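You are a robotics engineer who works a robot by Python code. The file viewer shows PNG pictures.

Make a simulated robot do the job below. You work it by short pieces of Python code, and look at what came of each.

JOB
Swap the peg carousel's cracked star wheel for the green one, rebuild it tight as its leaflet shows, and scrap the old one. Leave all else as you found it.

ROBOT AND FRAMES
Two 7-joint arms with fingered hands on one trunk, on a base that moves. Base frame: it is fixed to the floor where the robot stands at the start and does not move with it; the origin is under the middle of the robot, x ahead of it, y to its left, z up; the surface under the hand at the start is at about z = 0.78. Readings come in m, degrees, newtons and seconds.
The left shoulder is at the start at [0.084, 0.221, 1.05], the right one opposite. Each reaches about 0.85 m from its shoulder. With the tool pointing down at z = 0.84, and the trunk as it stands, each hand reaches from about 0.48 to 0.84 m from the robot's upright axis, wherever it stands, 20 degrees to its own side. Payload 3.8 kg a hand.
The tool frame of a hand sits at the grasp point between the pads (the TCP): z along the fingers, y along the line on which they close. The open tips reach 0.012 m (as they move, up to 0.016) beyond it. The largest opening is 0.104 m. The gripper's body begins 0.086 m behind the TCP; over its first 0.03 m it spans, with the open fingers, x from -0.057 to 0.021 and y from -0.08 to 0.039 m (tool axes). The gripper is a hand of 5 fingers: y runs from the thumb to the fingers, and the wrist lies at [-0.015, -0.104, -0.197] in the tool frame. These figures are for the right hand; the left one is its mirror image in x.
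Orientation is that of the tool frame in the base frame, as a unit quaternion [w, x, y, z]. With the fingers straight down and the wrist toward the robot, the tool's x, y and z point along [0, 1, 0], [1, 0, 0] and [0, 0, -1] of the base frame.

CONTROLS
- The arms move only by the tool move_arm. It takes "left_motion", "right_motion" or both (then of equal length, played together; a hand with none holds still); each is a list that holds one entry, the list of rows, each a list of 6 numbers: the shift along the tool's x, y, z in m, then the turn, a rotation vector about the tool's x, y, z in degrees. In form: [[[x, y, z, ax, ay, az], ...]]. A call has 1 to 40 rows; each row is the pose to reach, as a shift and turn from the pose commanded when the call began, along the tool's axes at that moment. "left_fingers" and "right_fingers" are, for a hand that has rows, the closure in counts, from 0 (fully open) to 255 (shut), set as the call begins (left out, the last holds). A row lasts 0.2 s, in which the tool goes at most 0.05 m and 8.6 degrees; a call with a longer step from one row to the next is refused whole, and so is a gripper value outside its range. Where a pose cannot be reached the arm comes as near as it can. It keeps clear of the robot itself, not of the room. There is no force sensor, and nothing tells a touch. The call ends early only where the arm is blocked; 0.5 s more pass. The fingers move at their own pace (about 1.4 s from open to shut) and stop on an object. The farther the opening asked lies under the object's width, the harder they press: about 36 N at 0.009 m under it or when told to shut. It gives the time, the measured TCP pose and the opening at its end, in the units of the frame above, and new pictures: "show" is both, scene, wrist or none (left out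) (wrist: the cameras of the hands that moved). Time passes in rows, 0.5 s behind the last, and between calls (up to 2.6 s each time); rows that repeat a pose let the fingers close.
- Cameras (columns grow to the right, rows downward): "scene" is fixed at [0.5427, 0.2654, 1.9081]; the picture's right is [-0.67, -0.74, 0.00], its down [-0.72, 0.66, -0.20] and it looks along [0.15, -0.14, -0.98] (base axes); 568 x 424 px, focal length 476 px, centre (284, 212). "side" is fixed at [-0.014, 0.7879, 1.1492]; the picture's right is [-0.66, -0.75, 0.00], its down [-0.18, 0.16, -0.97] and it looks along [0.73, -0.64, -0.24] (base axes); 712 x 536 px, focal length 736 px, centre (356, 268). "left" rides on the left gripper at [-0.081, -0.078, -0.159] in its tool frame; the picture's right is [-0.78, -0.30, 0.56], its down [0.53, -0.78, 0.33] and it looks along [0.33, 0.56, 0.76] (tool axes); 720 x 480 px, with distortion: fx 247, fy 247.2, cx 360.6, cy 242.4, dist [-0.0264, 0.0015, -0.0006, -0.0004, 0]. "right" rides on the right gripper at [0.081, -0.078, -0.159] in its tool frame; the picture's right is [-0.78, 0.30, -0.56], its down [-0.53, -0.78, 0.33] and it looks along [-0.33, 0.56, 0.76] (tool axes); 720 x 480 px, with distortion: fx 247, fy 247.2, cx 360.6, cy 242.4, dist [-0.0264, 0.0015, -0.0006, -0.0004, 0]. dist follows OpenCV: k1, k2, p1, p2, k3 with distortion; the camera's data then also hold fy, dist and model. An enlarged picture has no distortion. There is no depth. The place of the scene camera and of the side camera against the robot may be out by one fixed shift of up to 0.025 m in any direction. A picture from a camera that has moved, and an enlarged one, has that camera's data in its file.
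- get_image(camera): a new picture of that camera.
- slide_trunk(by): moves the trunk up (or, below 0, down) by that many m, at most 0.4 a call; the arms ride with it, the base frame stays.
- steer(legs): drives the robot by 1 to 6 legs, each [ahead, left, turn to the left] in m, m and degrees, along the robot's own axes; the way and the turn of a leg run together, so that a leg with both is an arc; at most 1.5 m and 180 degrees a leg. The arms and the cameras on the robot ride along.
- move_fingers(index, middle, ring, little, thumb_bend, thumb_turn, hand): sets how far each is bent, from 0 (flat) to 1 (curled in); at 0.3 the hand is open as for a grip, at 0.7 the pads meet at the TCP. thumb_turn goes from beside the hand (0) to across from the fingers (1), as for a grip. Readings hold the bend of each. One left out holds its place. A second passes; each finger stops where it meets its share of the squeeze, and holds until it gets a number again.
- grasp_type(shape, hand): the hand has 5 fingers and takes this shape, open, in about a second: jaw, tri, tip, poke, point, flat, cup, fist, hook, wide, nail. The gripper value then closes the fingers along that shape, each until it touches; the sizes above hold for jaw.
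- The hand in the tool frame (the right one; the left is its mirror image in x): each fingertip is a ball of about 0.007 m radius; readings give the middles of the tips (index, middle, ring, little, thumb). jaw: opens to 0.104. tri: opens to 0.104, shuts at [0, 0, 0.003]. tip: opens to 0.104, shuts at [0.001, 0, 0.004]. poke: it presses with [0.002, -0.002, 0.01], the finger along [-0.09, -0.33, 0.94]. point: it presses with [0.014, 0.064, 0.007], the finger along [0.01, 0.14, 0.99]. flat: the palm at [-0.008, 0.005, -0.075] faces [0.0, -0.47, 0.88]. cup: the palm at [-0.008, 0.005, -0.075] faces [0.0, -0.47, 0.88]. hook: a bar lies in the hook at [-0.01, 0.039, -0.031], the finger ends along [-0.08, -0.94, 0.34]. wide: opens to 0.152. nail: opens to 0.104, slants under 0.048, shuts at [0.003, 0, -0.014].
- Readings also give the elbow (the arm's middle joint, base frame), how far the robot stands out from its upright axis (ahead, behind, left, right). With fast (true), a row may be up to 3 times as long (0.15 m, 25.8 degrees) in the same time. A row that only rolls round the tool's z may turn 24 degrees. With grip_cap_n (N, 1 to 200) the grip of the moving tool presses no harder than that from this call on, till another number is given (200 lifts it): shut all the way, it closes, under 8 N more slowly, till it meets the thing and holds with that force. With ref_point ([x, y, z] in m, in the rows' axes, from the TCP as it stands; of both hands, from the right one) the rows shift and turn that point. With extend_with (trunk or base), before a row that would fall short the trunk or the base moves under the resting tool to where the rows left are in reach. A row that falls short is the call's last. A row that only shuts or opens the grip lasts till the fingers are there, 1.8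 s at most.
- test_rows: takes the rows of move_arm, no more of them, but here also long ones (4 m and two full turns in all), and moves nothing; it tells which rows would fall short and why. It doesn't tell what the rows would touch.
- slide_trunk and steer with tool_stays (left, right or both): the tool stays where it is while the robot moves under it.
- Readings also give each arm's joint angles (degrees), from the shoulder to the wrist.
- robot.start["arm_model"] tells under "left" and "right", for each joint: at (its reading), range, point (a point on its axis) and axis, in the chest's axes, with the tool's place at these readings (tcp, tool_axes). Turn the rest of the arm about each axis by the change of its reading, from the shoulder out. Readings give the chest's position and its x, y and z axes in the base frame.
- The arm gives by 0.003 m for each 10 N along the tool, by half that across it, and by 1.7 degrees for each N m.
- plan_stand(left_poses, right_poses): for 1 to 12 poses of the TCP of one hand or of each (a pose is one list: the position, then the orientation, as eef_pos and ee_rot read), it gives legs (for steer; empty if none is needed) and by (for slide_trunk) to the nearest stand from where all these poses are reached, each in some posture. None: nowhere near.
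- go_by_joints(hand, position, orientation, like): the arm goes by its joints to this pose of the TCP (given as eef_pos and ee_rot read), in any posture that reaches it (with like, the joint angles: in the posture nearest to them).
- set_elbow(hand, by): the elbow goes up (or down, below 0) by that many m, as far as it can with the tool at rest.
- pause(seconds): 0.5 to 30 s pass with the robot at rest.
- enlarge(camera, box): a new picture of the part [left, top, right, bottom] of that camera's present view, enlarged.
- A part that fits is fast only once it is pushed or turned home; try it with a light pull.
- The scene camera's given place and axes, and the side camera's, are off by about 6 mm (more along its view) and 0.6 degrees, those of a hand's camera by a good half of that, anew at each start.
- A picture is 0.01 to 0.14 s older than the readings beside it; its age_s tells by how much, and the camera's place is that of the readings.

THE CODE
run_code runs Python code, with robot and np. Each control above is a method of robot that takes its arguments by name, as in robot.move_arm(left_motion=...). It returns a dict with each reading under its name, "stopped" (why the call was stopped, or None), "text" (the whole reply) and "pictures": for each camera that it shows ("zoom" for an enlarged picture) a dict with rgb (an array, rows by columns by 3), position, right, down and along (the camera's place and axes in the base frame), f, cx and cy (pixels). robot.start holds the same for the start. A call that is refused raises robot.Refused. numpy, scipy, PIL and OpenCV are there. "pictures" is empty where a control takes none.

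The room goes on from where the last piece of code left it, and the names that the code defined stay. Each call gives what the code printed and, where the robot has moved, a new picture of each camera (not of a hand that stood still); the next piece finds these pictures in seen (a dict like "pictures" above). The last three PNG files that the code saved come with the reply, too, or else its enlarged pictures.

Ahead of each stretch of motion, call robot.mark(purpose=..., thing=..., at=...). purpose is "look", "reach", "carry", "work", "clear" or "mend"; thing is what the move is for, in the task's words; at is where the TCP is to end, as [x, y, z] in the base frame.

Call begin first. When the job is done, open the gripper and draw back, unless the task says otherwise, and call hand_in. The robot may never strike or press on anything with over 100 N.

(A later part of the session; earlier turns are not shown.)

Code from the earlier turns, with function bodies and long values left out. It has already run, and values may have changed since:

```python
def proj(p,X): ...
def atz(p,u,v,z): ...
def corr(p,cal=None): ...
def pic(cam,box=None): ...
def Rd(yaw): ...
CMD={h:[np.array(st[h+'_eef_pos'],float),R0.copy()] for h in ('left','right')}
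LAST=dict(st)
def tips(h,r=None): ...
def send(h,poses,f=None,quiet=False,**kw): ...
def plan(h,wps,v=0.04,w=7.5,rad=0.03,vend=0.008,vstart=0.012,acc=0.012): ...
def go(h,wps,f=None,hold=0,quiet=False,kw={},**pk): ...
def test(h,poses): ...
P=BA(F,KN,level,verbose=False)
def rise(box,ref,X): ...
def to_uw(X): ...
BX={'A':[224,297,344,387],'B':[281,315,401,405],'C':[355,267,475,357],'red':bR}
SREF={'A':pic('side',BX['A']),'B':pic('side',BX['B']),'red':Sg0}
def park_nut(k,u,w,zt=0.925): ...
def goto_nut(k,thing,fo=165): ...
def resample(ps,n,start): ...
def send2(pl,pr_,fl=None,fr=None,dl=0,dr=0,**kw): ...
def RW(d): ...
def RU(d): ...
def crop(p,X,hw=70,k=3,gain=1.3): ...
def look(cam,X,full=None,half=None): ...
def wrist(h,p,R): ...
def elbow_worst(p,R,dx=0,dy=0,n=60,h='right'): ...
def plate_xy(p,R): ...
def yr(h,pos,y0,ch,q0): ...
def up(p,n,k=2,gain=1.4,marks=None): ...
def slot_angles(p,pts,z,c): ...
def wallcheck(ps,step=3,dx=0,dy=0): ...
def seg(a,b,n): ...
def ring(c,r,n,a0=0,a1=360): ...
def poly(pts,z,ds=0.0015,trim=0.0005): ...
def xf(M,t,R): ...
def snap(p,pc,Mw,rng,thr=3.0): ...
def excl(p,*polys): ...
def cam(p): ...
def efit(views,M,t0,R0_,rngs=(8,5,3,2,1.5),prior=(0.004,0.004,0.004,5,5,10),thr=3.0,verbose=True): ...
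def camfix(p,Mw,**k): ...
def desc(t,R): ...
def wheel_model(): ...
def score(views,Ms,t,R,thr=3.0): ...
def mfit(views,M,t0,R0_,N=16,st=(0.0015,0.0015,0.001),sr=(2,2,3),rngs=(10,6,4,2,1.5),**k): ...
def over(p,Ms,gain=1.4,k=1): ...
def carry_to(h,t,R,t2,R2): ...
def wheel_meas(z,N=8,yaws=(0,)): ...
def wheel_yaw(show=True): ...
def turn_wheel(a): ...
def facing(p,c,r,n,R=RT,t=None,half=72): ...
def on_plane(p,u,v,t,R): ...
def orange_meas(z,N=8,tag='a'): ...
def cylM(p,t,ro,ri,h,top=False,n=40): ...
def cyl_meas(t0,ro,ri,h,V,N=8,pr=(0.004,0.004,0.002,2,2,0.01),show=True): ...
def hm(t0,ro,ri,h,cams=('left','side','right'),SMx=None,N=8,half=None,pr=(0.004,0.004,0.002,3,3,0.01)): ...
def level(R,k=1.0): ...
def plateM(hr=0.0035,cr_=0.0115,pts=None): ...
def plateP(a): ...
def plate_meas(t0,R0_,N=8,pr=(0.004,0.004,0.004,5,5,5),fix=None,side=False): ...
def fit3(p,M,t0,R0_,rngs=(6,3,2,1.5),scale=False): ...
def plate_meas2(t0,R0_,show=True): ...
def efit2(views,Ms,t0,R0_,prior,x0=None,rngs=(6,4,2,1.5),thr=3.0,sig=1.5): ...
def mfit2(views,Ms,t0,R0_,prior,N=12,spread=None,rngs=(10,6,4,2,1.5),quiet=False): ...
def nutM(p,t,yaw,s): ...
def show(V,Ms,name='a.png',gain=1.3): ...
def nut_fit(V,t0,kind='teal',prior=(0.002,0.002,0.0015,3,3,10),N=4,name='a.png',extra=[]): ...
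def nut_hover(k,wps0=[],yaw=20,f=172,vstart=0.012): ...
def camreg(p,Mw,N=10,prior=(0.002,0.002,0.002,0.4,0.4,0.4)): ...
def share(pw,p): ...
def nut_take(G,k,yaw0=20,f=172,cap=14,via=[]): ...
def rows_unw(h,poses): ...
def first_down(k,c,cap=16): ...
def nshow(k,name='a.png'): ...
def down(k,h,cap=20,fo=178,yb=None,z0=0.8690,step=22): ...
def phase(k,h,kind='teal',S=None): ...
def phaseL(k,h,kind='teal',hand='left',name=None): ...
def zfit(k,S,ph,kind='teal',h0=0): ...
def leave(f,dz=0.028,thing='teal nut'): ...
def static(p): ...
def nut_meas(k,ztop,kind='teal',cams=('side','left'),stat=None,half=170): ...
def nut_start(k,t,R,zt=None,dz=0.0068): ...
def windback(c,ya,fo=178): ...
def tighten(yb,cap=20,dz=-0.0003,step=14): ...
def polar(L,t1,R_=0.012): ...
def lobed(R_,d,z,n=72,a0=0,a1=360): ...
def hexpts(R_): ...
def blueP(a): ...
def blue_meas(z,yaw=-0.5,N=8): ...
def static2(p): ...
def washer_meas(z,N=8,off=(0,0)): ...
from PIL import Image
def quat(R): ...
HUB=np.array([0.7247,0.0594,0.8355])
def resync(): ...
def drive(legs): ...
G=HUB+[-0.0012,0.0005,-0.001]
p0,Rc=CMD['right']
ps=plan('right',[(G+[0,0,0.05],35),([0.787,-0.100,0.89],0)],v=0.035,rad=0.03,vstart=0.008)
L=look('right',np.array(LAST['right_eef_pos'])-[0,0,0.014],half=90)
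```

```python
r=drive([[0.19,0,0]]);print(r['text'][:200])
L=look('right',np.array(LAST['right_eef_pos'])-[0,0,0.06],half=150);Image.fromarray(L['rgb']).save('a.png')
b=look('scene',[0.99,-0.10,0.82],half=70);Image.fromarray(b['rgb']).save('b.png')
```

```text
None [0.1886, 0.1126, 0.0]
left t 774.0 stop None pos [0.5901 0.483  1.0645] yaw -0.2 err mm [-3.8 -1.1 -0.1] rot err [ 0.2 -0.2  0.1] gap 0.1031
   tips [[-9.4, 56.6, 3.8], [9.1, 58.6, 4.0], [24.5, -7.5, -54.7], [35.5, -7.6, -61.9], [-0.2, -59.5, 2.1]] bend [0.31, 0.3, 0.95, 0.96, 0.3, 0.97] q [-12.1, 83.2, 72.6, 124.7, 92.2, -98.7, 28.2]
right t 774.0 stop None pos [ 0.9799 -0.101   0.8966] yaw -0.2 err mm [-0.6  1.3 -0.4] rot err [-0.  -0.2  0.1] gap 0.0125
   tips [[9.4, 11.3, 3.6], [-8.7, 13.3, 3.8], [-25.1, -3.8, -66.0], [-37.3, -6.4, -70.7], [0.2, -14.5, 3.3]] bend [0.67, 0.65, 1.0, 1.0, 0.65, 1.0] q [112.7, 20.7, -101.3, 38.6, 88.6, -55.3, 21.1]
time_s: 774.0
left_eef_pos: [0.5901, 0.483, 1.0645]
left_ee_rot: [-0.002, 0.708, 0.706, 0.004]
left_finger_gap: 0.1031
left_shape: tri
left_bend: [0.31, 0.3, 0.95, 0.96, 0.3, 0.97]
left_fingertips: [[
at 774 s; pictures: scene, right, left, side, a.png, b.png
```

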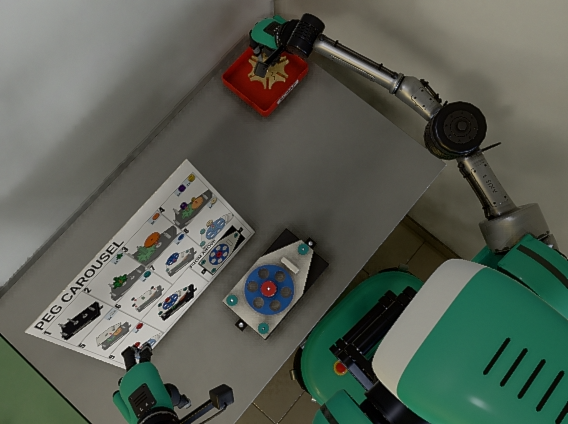

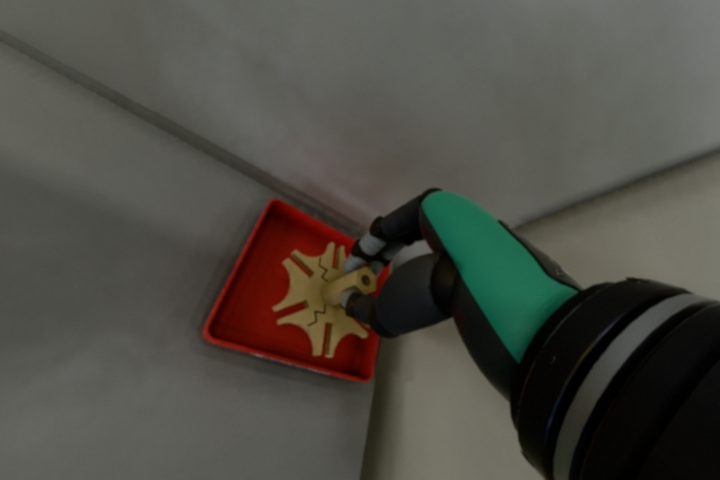

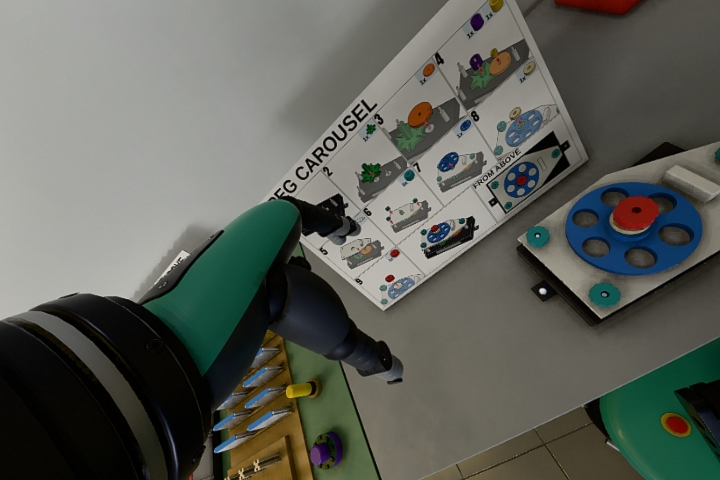

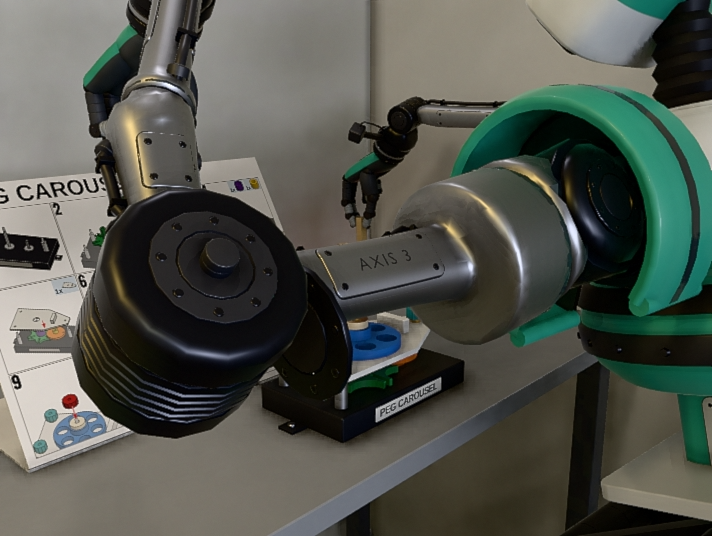

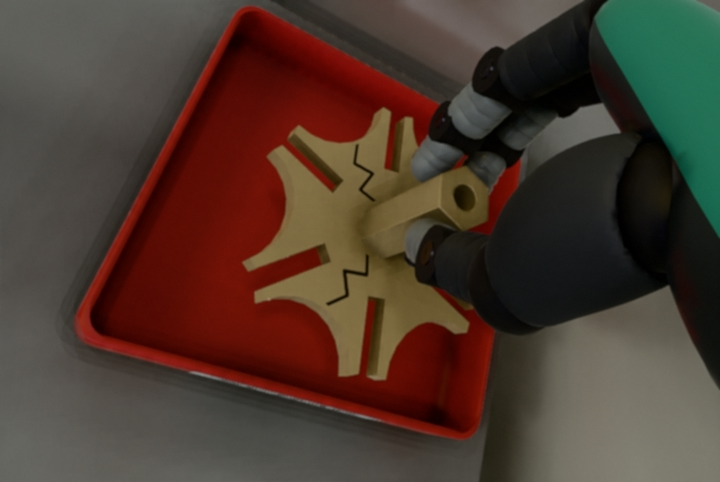

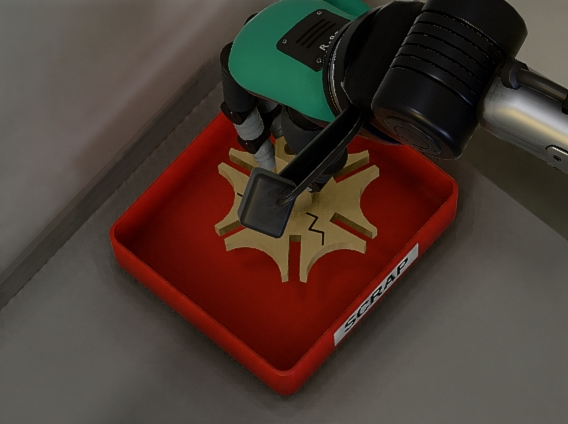

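```python
resync()
Lc=corr(L)
for uv in [(248,5),(74,330),(472,439),(200,368),(330,403),(150,175),(380,80)]:
    X=atz(Lc,*uv,0.816);print(uv,np.round(X,4),np.round(to_uw(X),4))
X=atz(Lc,464,197,0.8966+0.0084);print('hub',X,to_uw(X))
for uv in [(243,266),(256,302),(340,377),(384,379),(268,155),(384,108),(468,325)]:
    X=atz(Lc,*uv,0.8966-0.052+0.007);print('tip',np.round(to_uw(X),4))
Z=look('right',[0.92,-0.04,0.79],half=60);Image.fromarray(Z['rgb']).save('a.png')
tgt=np.array([0.990,-0.101,0.8375]);print(to_uw(tgt))
ps=plan('right',[(tgt+[0,0,0.04],0),(tgt,0,0.016)],v=0.025,rad=0.015,vend=0.004);print(len(ps));test('right',ps)
```

```text
(248, 5) [ 1.0563 -0.0129  0.816 ] [-0.3206  0.4359  0.816 ]
(74, 330) [ 0.9121 -0.028   0.816 ] [-0.3186  0.2908  0.816 ]
(472, 439) [ 0.9308 -0.1927  0.816 ] [-0.4844  0.2902  0.816 ]
(200, 368) [ 0.9158 -0.0707  0.816 ] [-0.3616  0.2896  0.816 ]
(330, 403) [ 0.9219 -0.1227  0.816 ] [-0.4139  0.2895  0.816 ]
(150, 175) [ 0.9679 -0.02    0.816 ] [-0.3173  0.3473  0.816 ]
(380, 80) [ 1.0628 -0.0841  0.816 ] [-0.3921  0.4339  0.816 ]
hub [ 0.9823 -0.1024  0.905 ] [-0.4008  0.3519  0.905 ]
tip [-0.3546  0.3201  0.8516]
tip [-0.363   0.3108  0.8516]
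tip [-0.3994  0.2963  0.8516]
tip [-0.4161  0.2996  0.8516]
tip [-0.3482  0.3593  0.8516]
tip [-0.3854  0.3993  0.8516]
tip [-0.4474  0.3272  0.8516]
[-0.4003  0.3597  0.8375]
5
every row is in reach
right fingertips at the last pose, as now bent (base frame): [[1.002, -0.094, 0.833], [1.004, -0.112, 0.833], [0.987, -0.128, 0.903], [0.985, -0.14, 0.908], [0.977, -0.103, 0.834]]
at 774 s; pictures: scene, side, a.png
```

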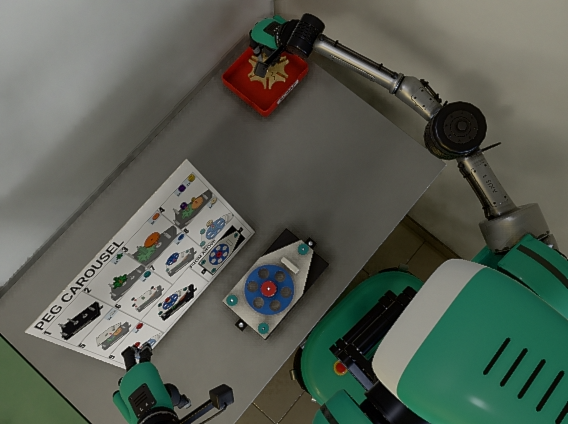

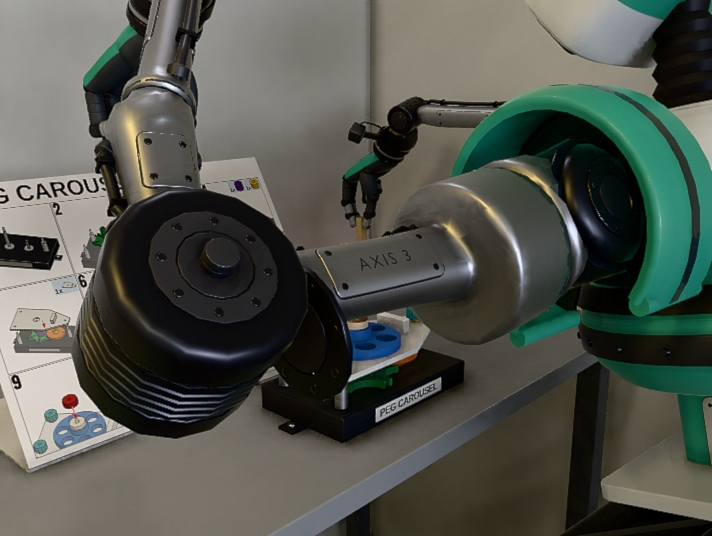

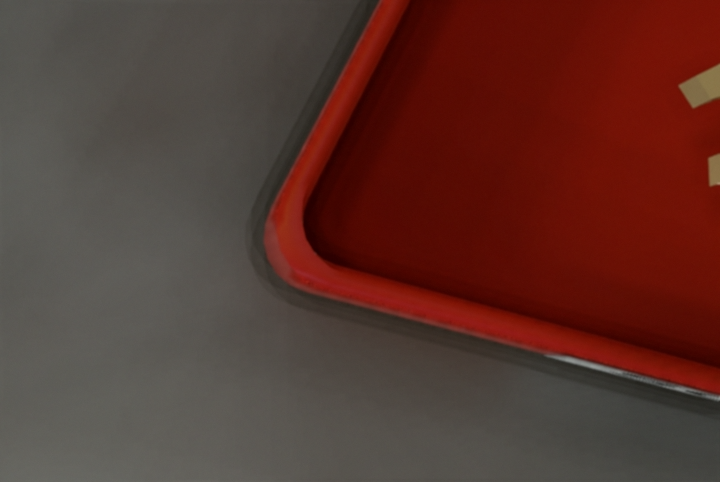

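```python
r=send('right',ps)
L=look('right',np.array(LAST['right_eef_pos'])-[0,0,0.04],half=150);Image.fromarray(L['rgb']).save('a.png')
b=look('scene',[0.99,-0.10,0.82],half=70);Image.fromarray(b['rgb']).save('b.png')
```

```text
right t 775.2 stop None pos [ 0.9909 -0.1028  0.8373] yaw -0.2 err mm [ 0.9 -1.8 -0.2] rot err [ 0.  -0.2 -0.2] gap 0.0122
   tips [[9.4, 11.3, 3.6], [-8.7, 13.3, 3.8], [-25.1, -3.8, -66.0], [-37.3, -6.4, -70.7], [0.2, -14.5, 3.3]] bend [0.67, 0.66, 1.0, 1.0, 0.65, 1.0] q [105.9, 16.5, -99.5, 30.4, 87.8, -50.4, 17.7]
at 775 s; pictures: scene, right, side, a.png, b.png
```

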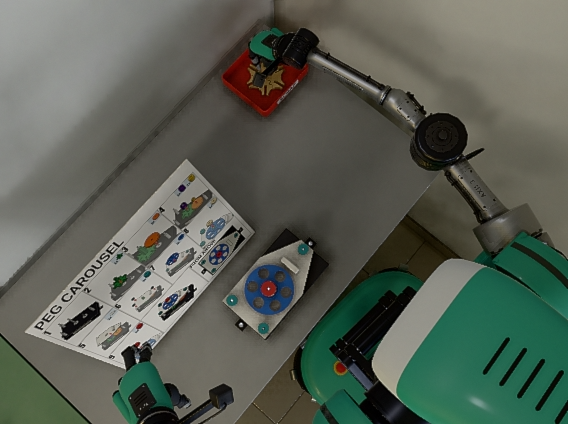

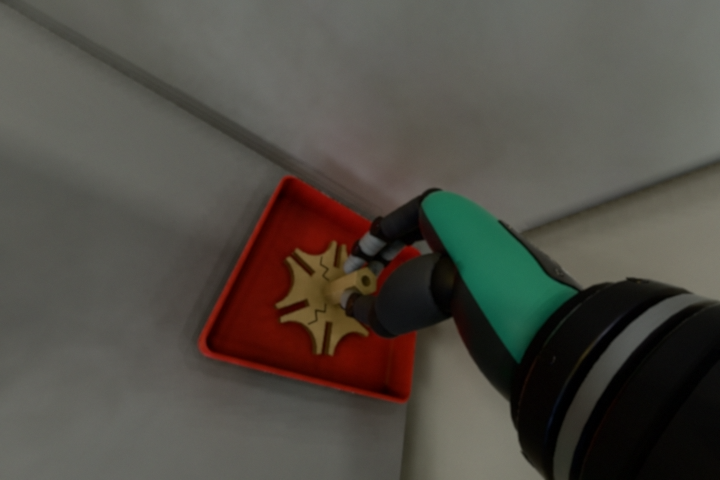

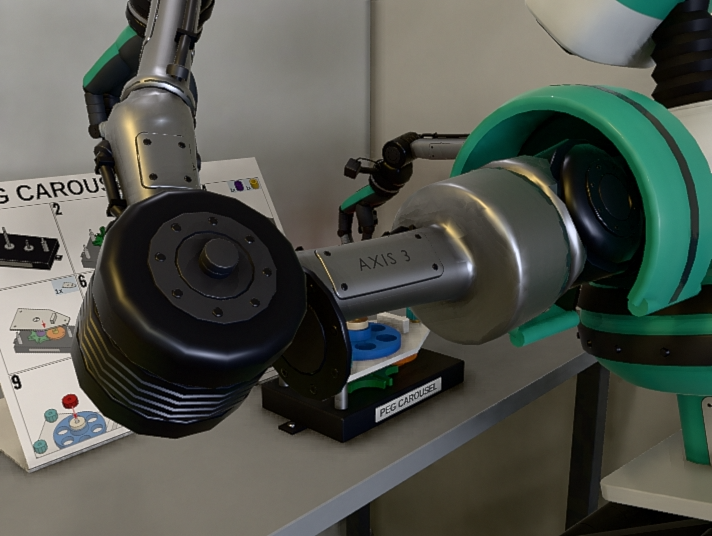

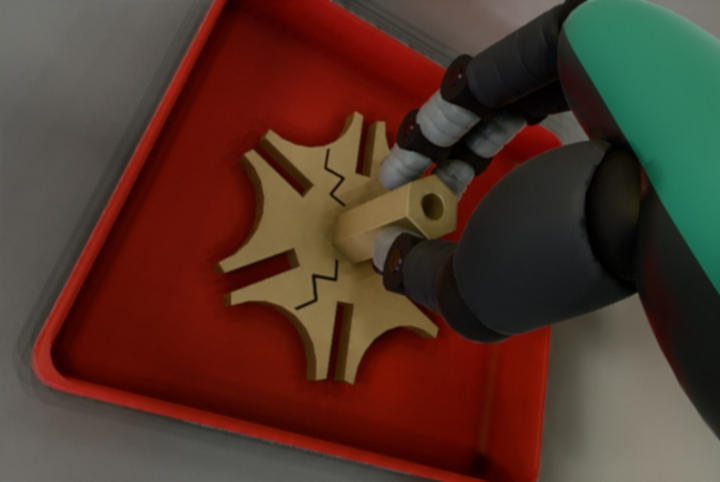

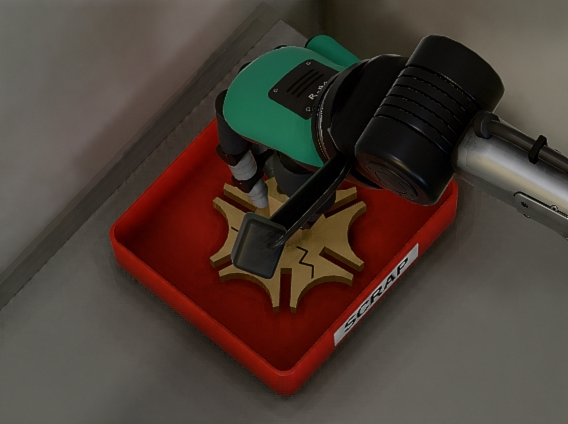

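```python
p0,Rc=CMD['right']
end=np.array([0.92,-0.06,0.99])
print(wallcheck([(p0+[0,0,0.05],Rc),((p0+end)/2+[0,0,0.02],Rc),(end,Rc)],step=1))
robot.mark(purpose='clear',thing='cracked star wheel',at=[float(x) for x in end])
r=send('right',[(p0,Rc),(p0+[0,0,0.012],Rc),(p0+[-0.002,0,0.035],Rc),(p0+[-0.008,0.003,0.06],Rc)],160)
L=look('right',[0.99,-0.10,0.81],half=130);Image.fromarray(L['rgb']).save('a.png')
ps=plan('right',[(end,0)],v=0.04,vstart=0.025);test('right',ps)
```

```text
(np.float64(-0.474), 0)
right t 777.6 stop None pos [ 0.9821 -0.0994  0.8974] yaw -0.2 err mm [ 0.1 -1.4 -0.1] rot err [-0.1 -0.2 -0.2] gap 0.0383
   tips [[8.5, 26.9, 3.7], [-8.1, 26.8, 3.6], [-24.4, -7.6, -54.9], [-35.2, -8.8, -62.2], [0.0, -28.6, 2.9]] bend [0.55, 0.55, 0.95, 0.96, 0.55, 1.0] q [111.6, 20.1, -98.0, 37.4, 85.9, -56.3, 20.8]
every row is in reach
right fingertips at the last pose, as now bent (base frame): [[0.947, -0.053, 0.986], [0.948, -0.07, 0.986], [0.914, -0.087, 1.045], [0.912, -0.098, 1.052], [0.893, -0.062, 0.987]]
at 778 s; pictures: scene, right, side, a.png
```

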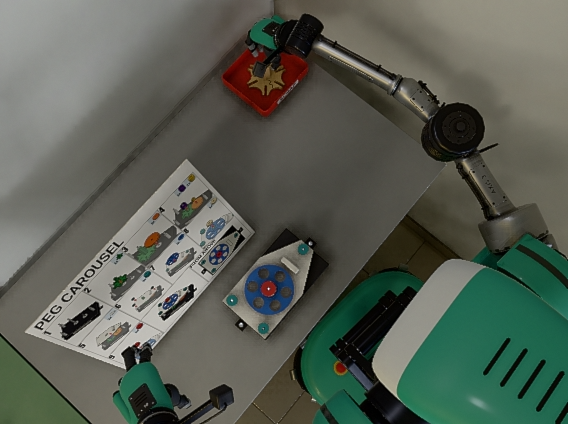

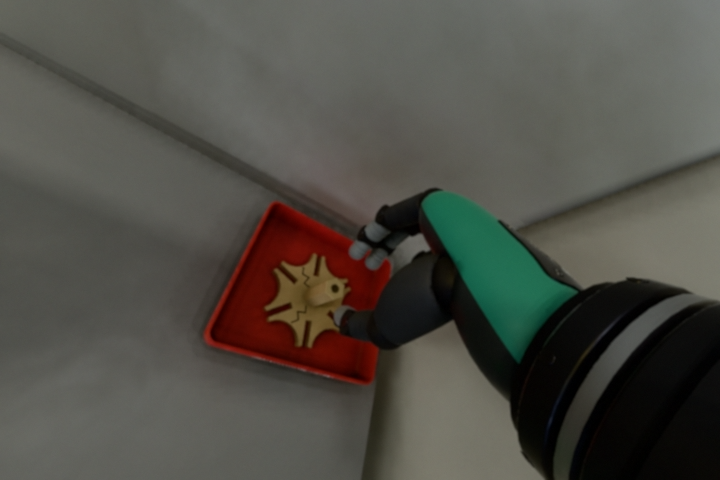

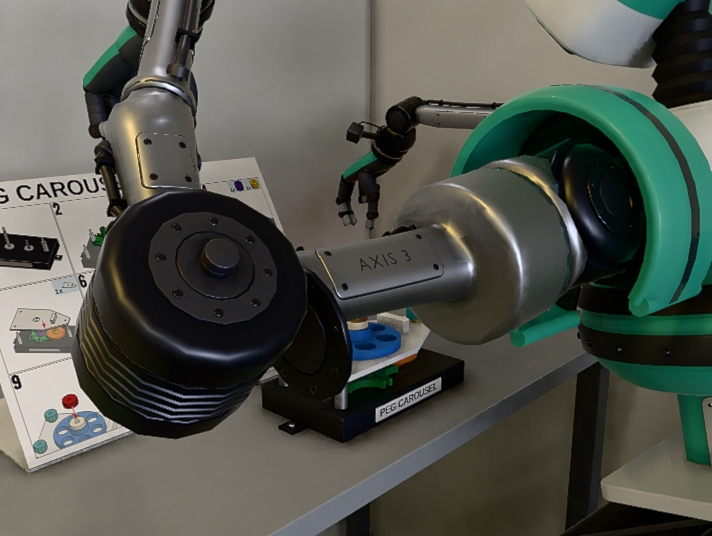

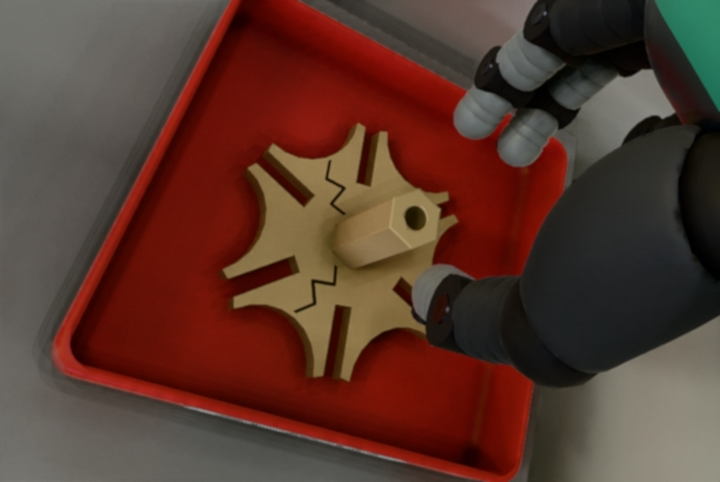

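```python
r=send('right',ps,0)
if not r['stopped']:
    robot.mark(purpose='clear',thing='scrap tray',at=[0.73,-0.06,0.99])
    r=drive([[-0.19,0,0]])
a=look('scene',[0.586,0.23,0.86],half=80);Image.fromarray(a['rgb']).save('a.png')
b=look('scene',[0.99,-0.10,0.80],half=60);Image.fromarray(b['rgb']).save('b.png')
c=look('left',[0.586,0.23,0.85],half=125);Image.fromarray(c['rgb']).save('c.png')
```

```text
right t 779.0 stop None pos [ 0.9222 -0.0626  0.9893] yaw -0.2 err mm [ 2.2 -2.6 -0.7] rot err [ 0.  -0.2 -0.2] gap 0.0975
   tips [[9.0, 57.4, 3.2], [-8.6, 58.6, 3.0], [-24.4, -7.6, -54.9], [-35.2, -8.8, -62.2], [0.5, -59.1, 1.9]] bend [0.31, 0.3, 0.95, 0.96, 0.34, 0.99] q [124.5, 29.0, -101.4, 62.2, 85.2, -65.7, 35.8]
None [-0.0006, 0.1124, 0.1]
left t 781.0 stop None pos [0.3978 0.4827 1.0658] yaw -0.2 err mm [-2.7 -0.8  1.3] rot err [-0.2  0.  -0.2] gap 0.1031
   tips [[-9.4, 56.6, 3.8], [9.1, 58.6, 4.0], [24.5, -7.5, -54.7], [35.5, -7.6, -61.9], [-0.2, -59.5, 2.1]] bend [0.31, 0.3, 0.95, 0.96, 0.3, 0.97] q [-12.4, 82.9, 72.3, 124.9, 91.9, -98.4, 28.1]
right t 781.0 stop None pos [ 0.7293 -0.0621  0.9901] yaw -0.2 err mm [-2.  -3.2  0.1] rot err [ 0.  -0.3 -0.3] gap 0.0978
   tips [[9.0, 57.4, 3.2], [-8.6, 58.6, 3.0], [-24.4, -7.6, -54.9], [-35.2, -8.8, -62.2], [0.5, -59.1, 1.9]] bend [0.31, 0.3, 0.95, 0.96, 0.34, 0.97] q [124.5, 29.1, -101.4, 62.2, 85.2, -65.7, 35.8]
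at 781 s; pictures: scene, right, left, side, a.png, b.png, c.png
```

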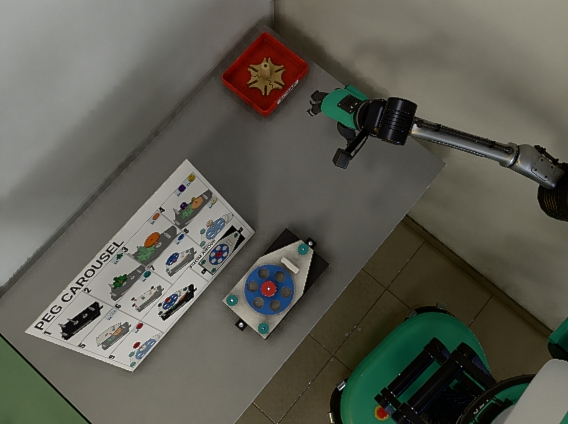

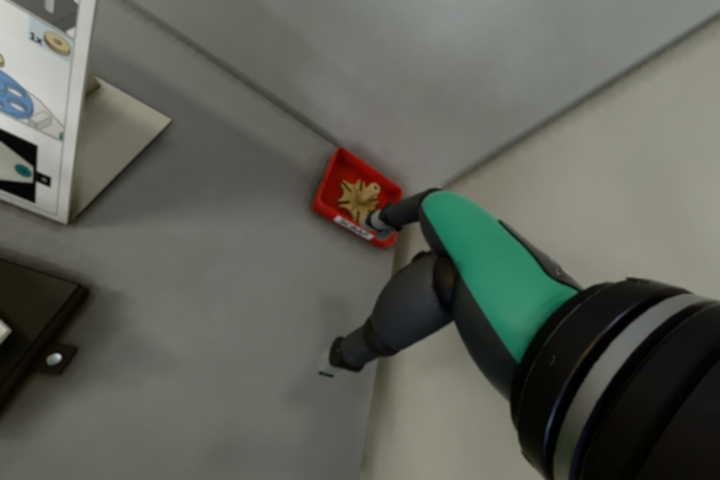

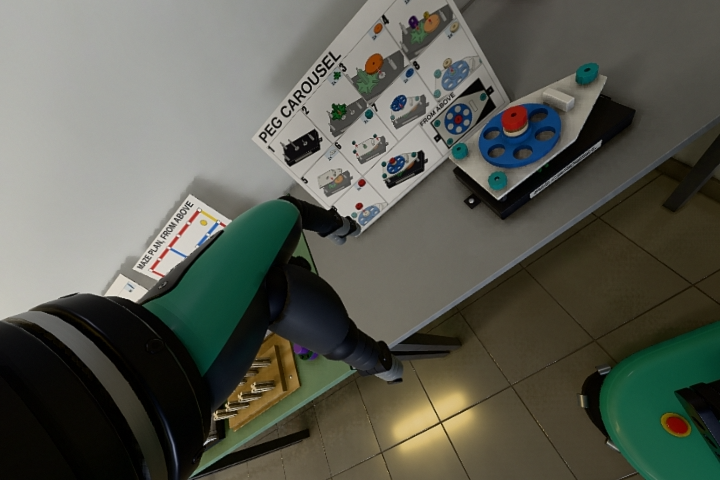

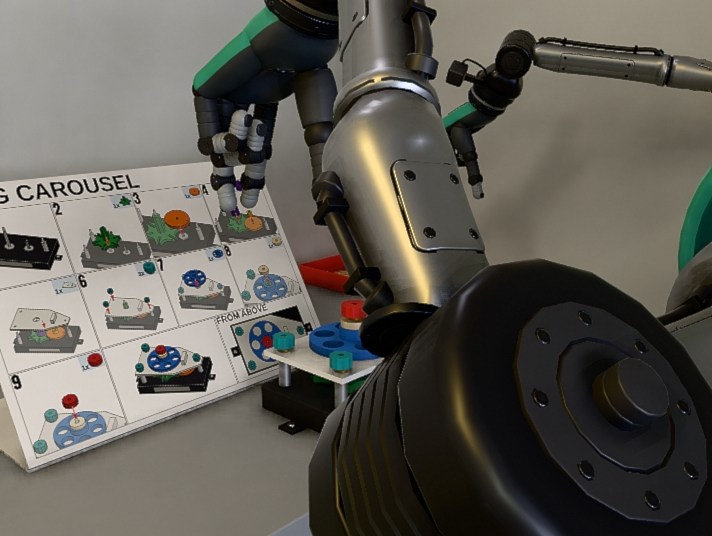

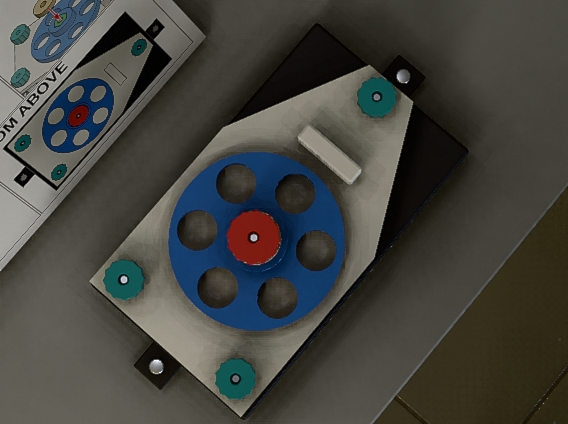

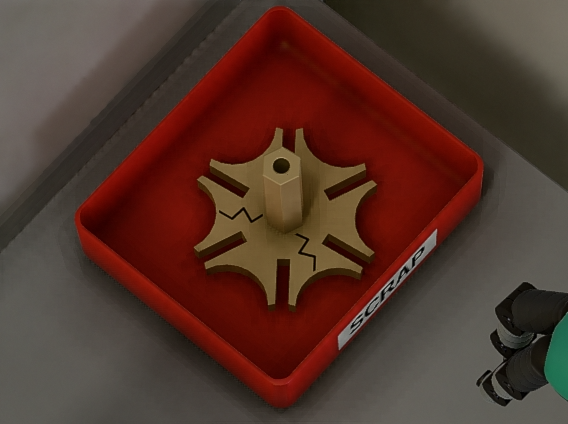

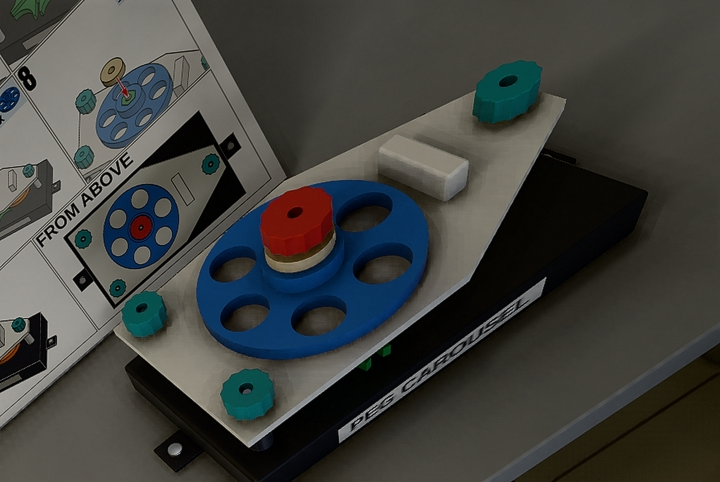

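```python
s0=robot.start['pictures']['scene']['rgb'];s1=pic('scene')['rgb']
Image.fromarray(np.hstack([s0,s1])).resize((1704,636)).save('a.png')
for k in ('red',):
    print(k,rise(BX[k],SREF[k],P[k])[:3])
```

```text
red (np.float64(0.02), np.float64(0.1), 0.94)
at 784 s; pictures: a.png
```

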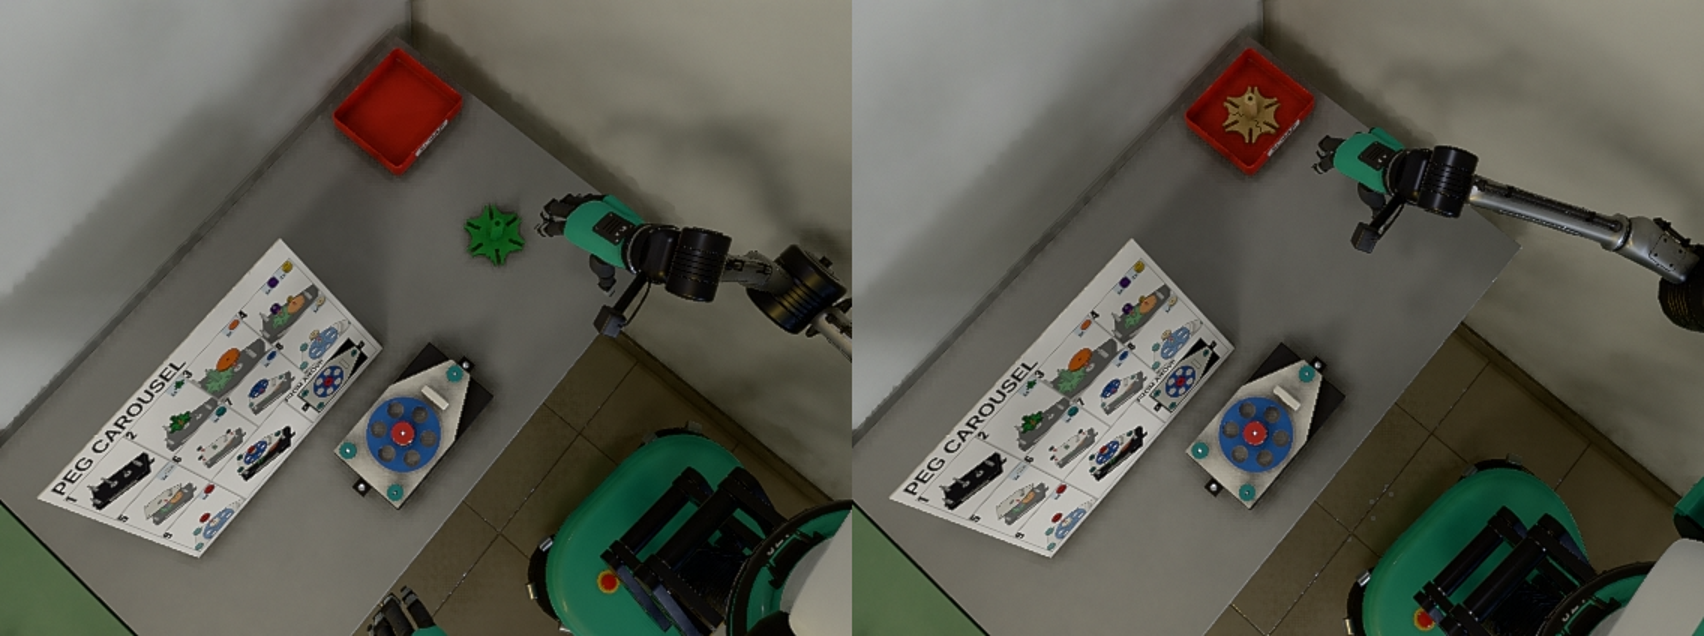

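Request:
hand_in()

```text
Handed in.
```

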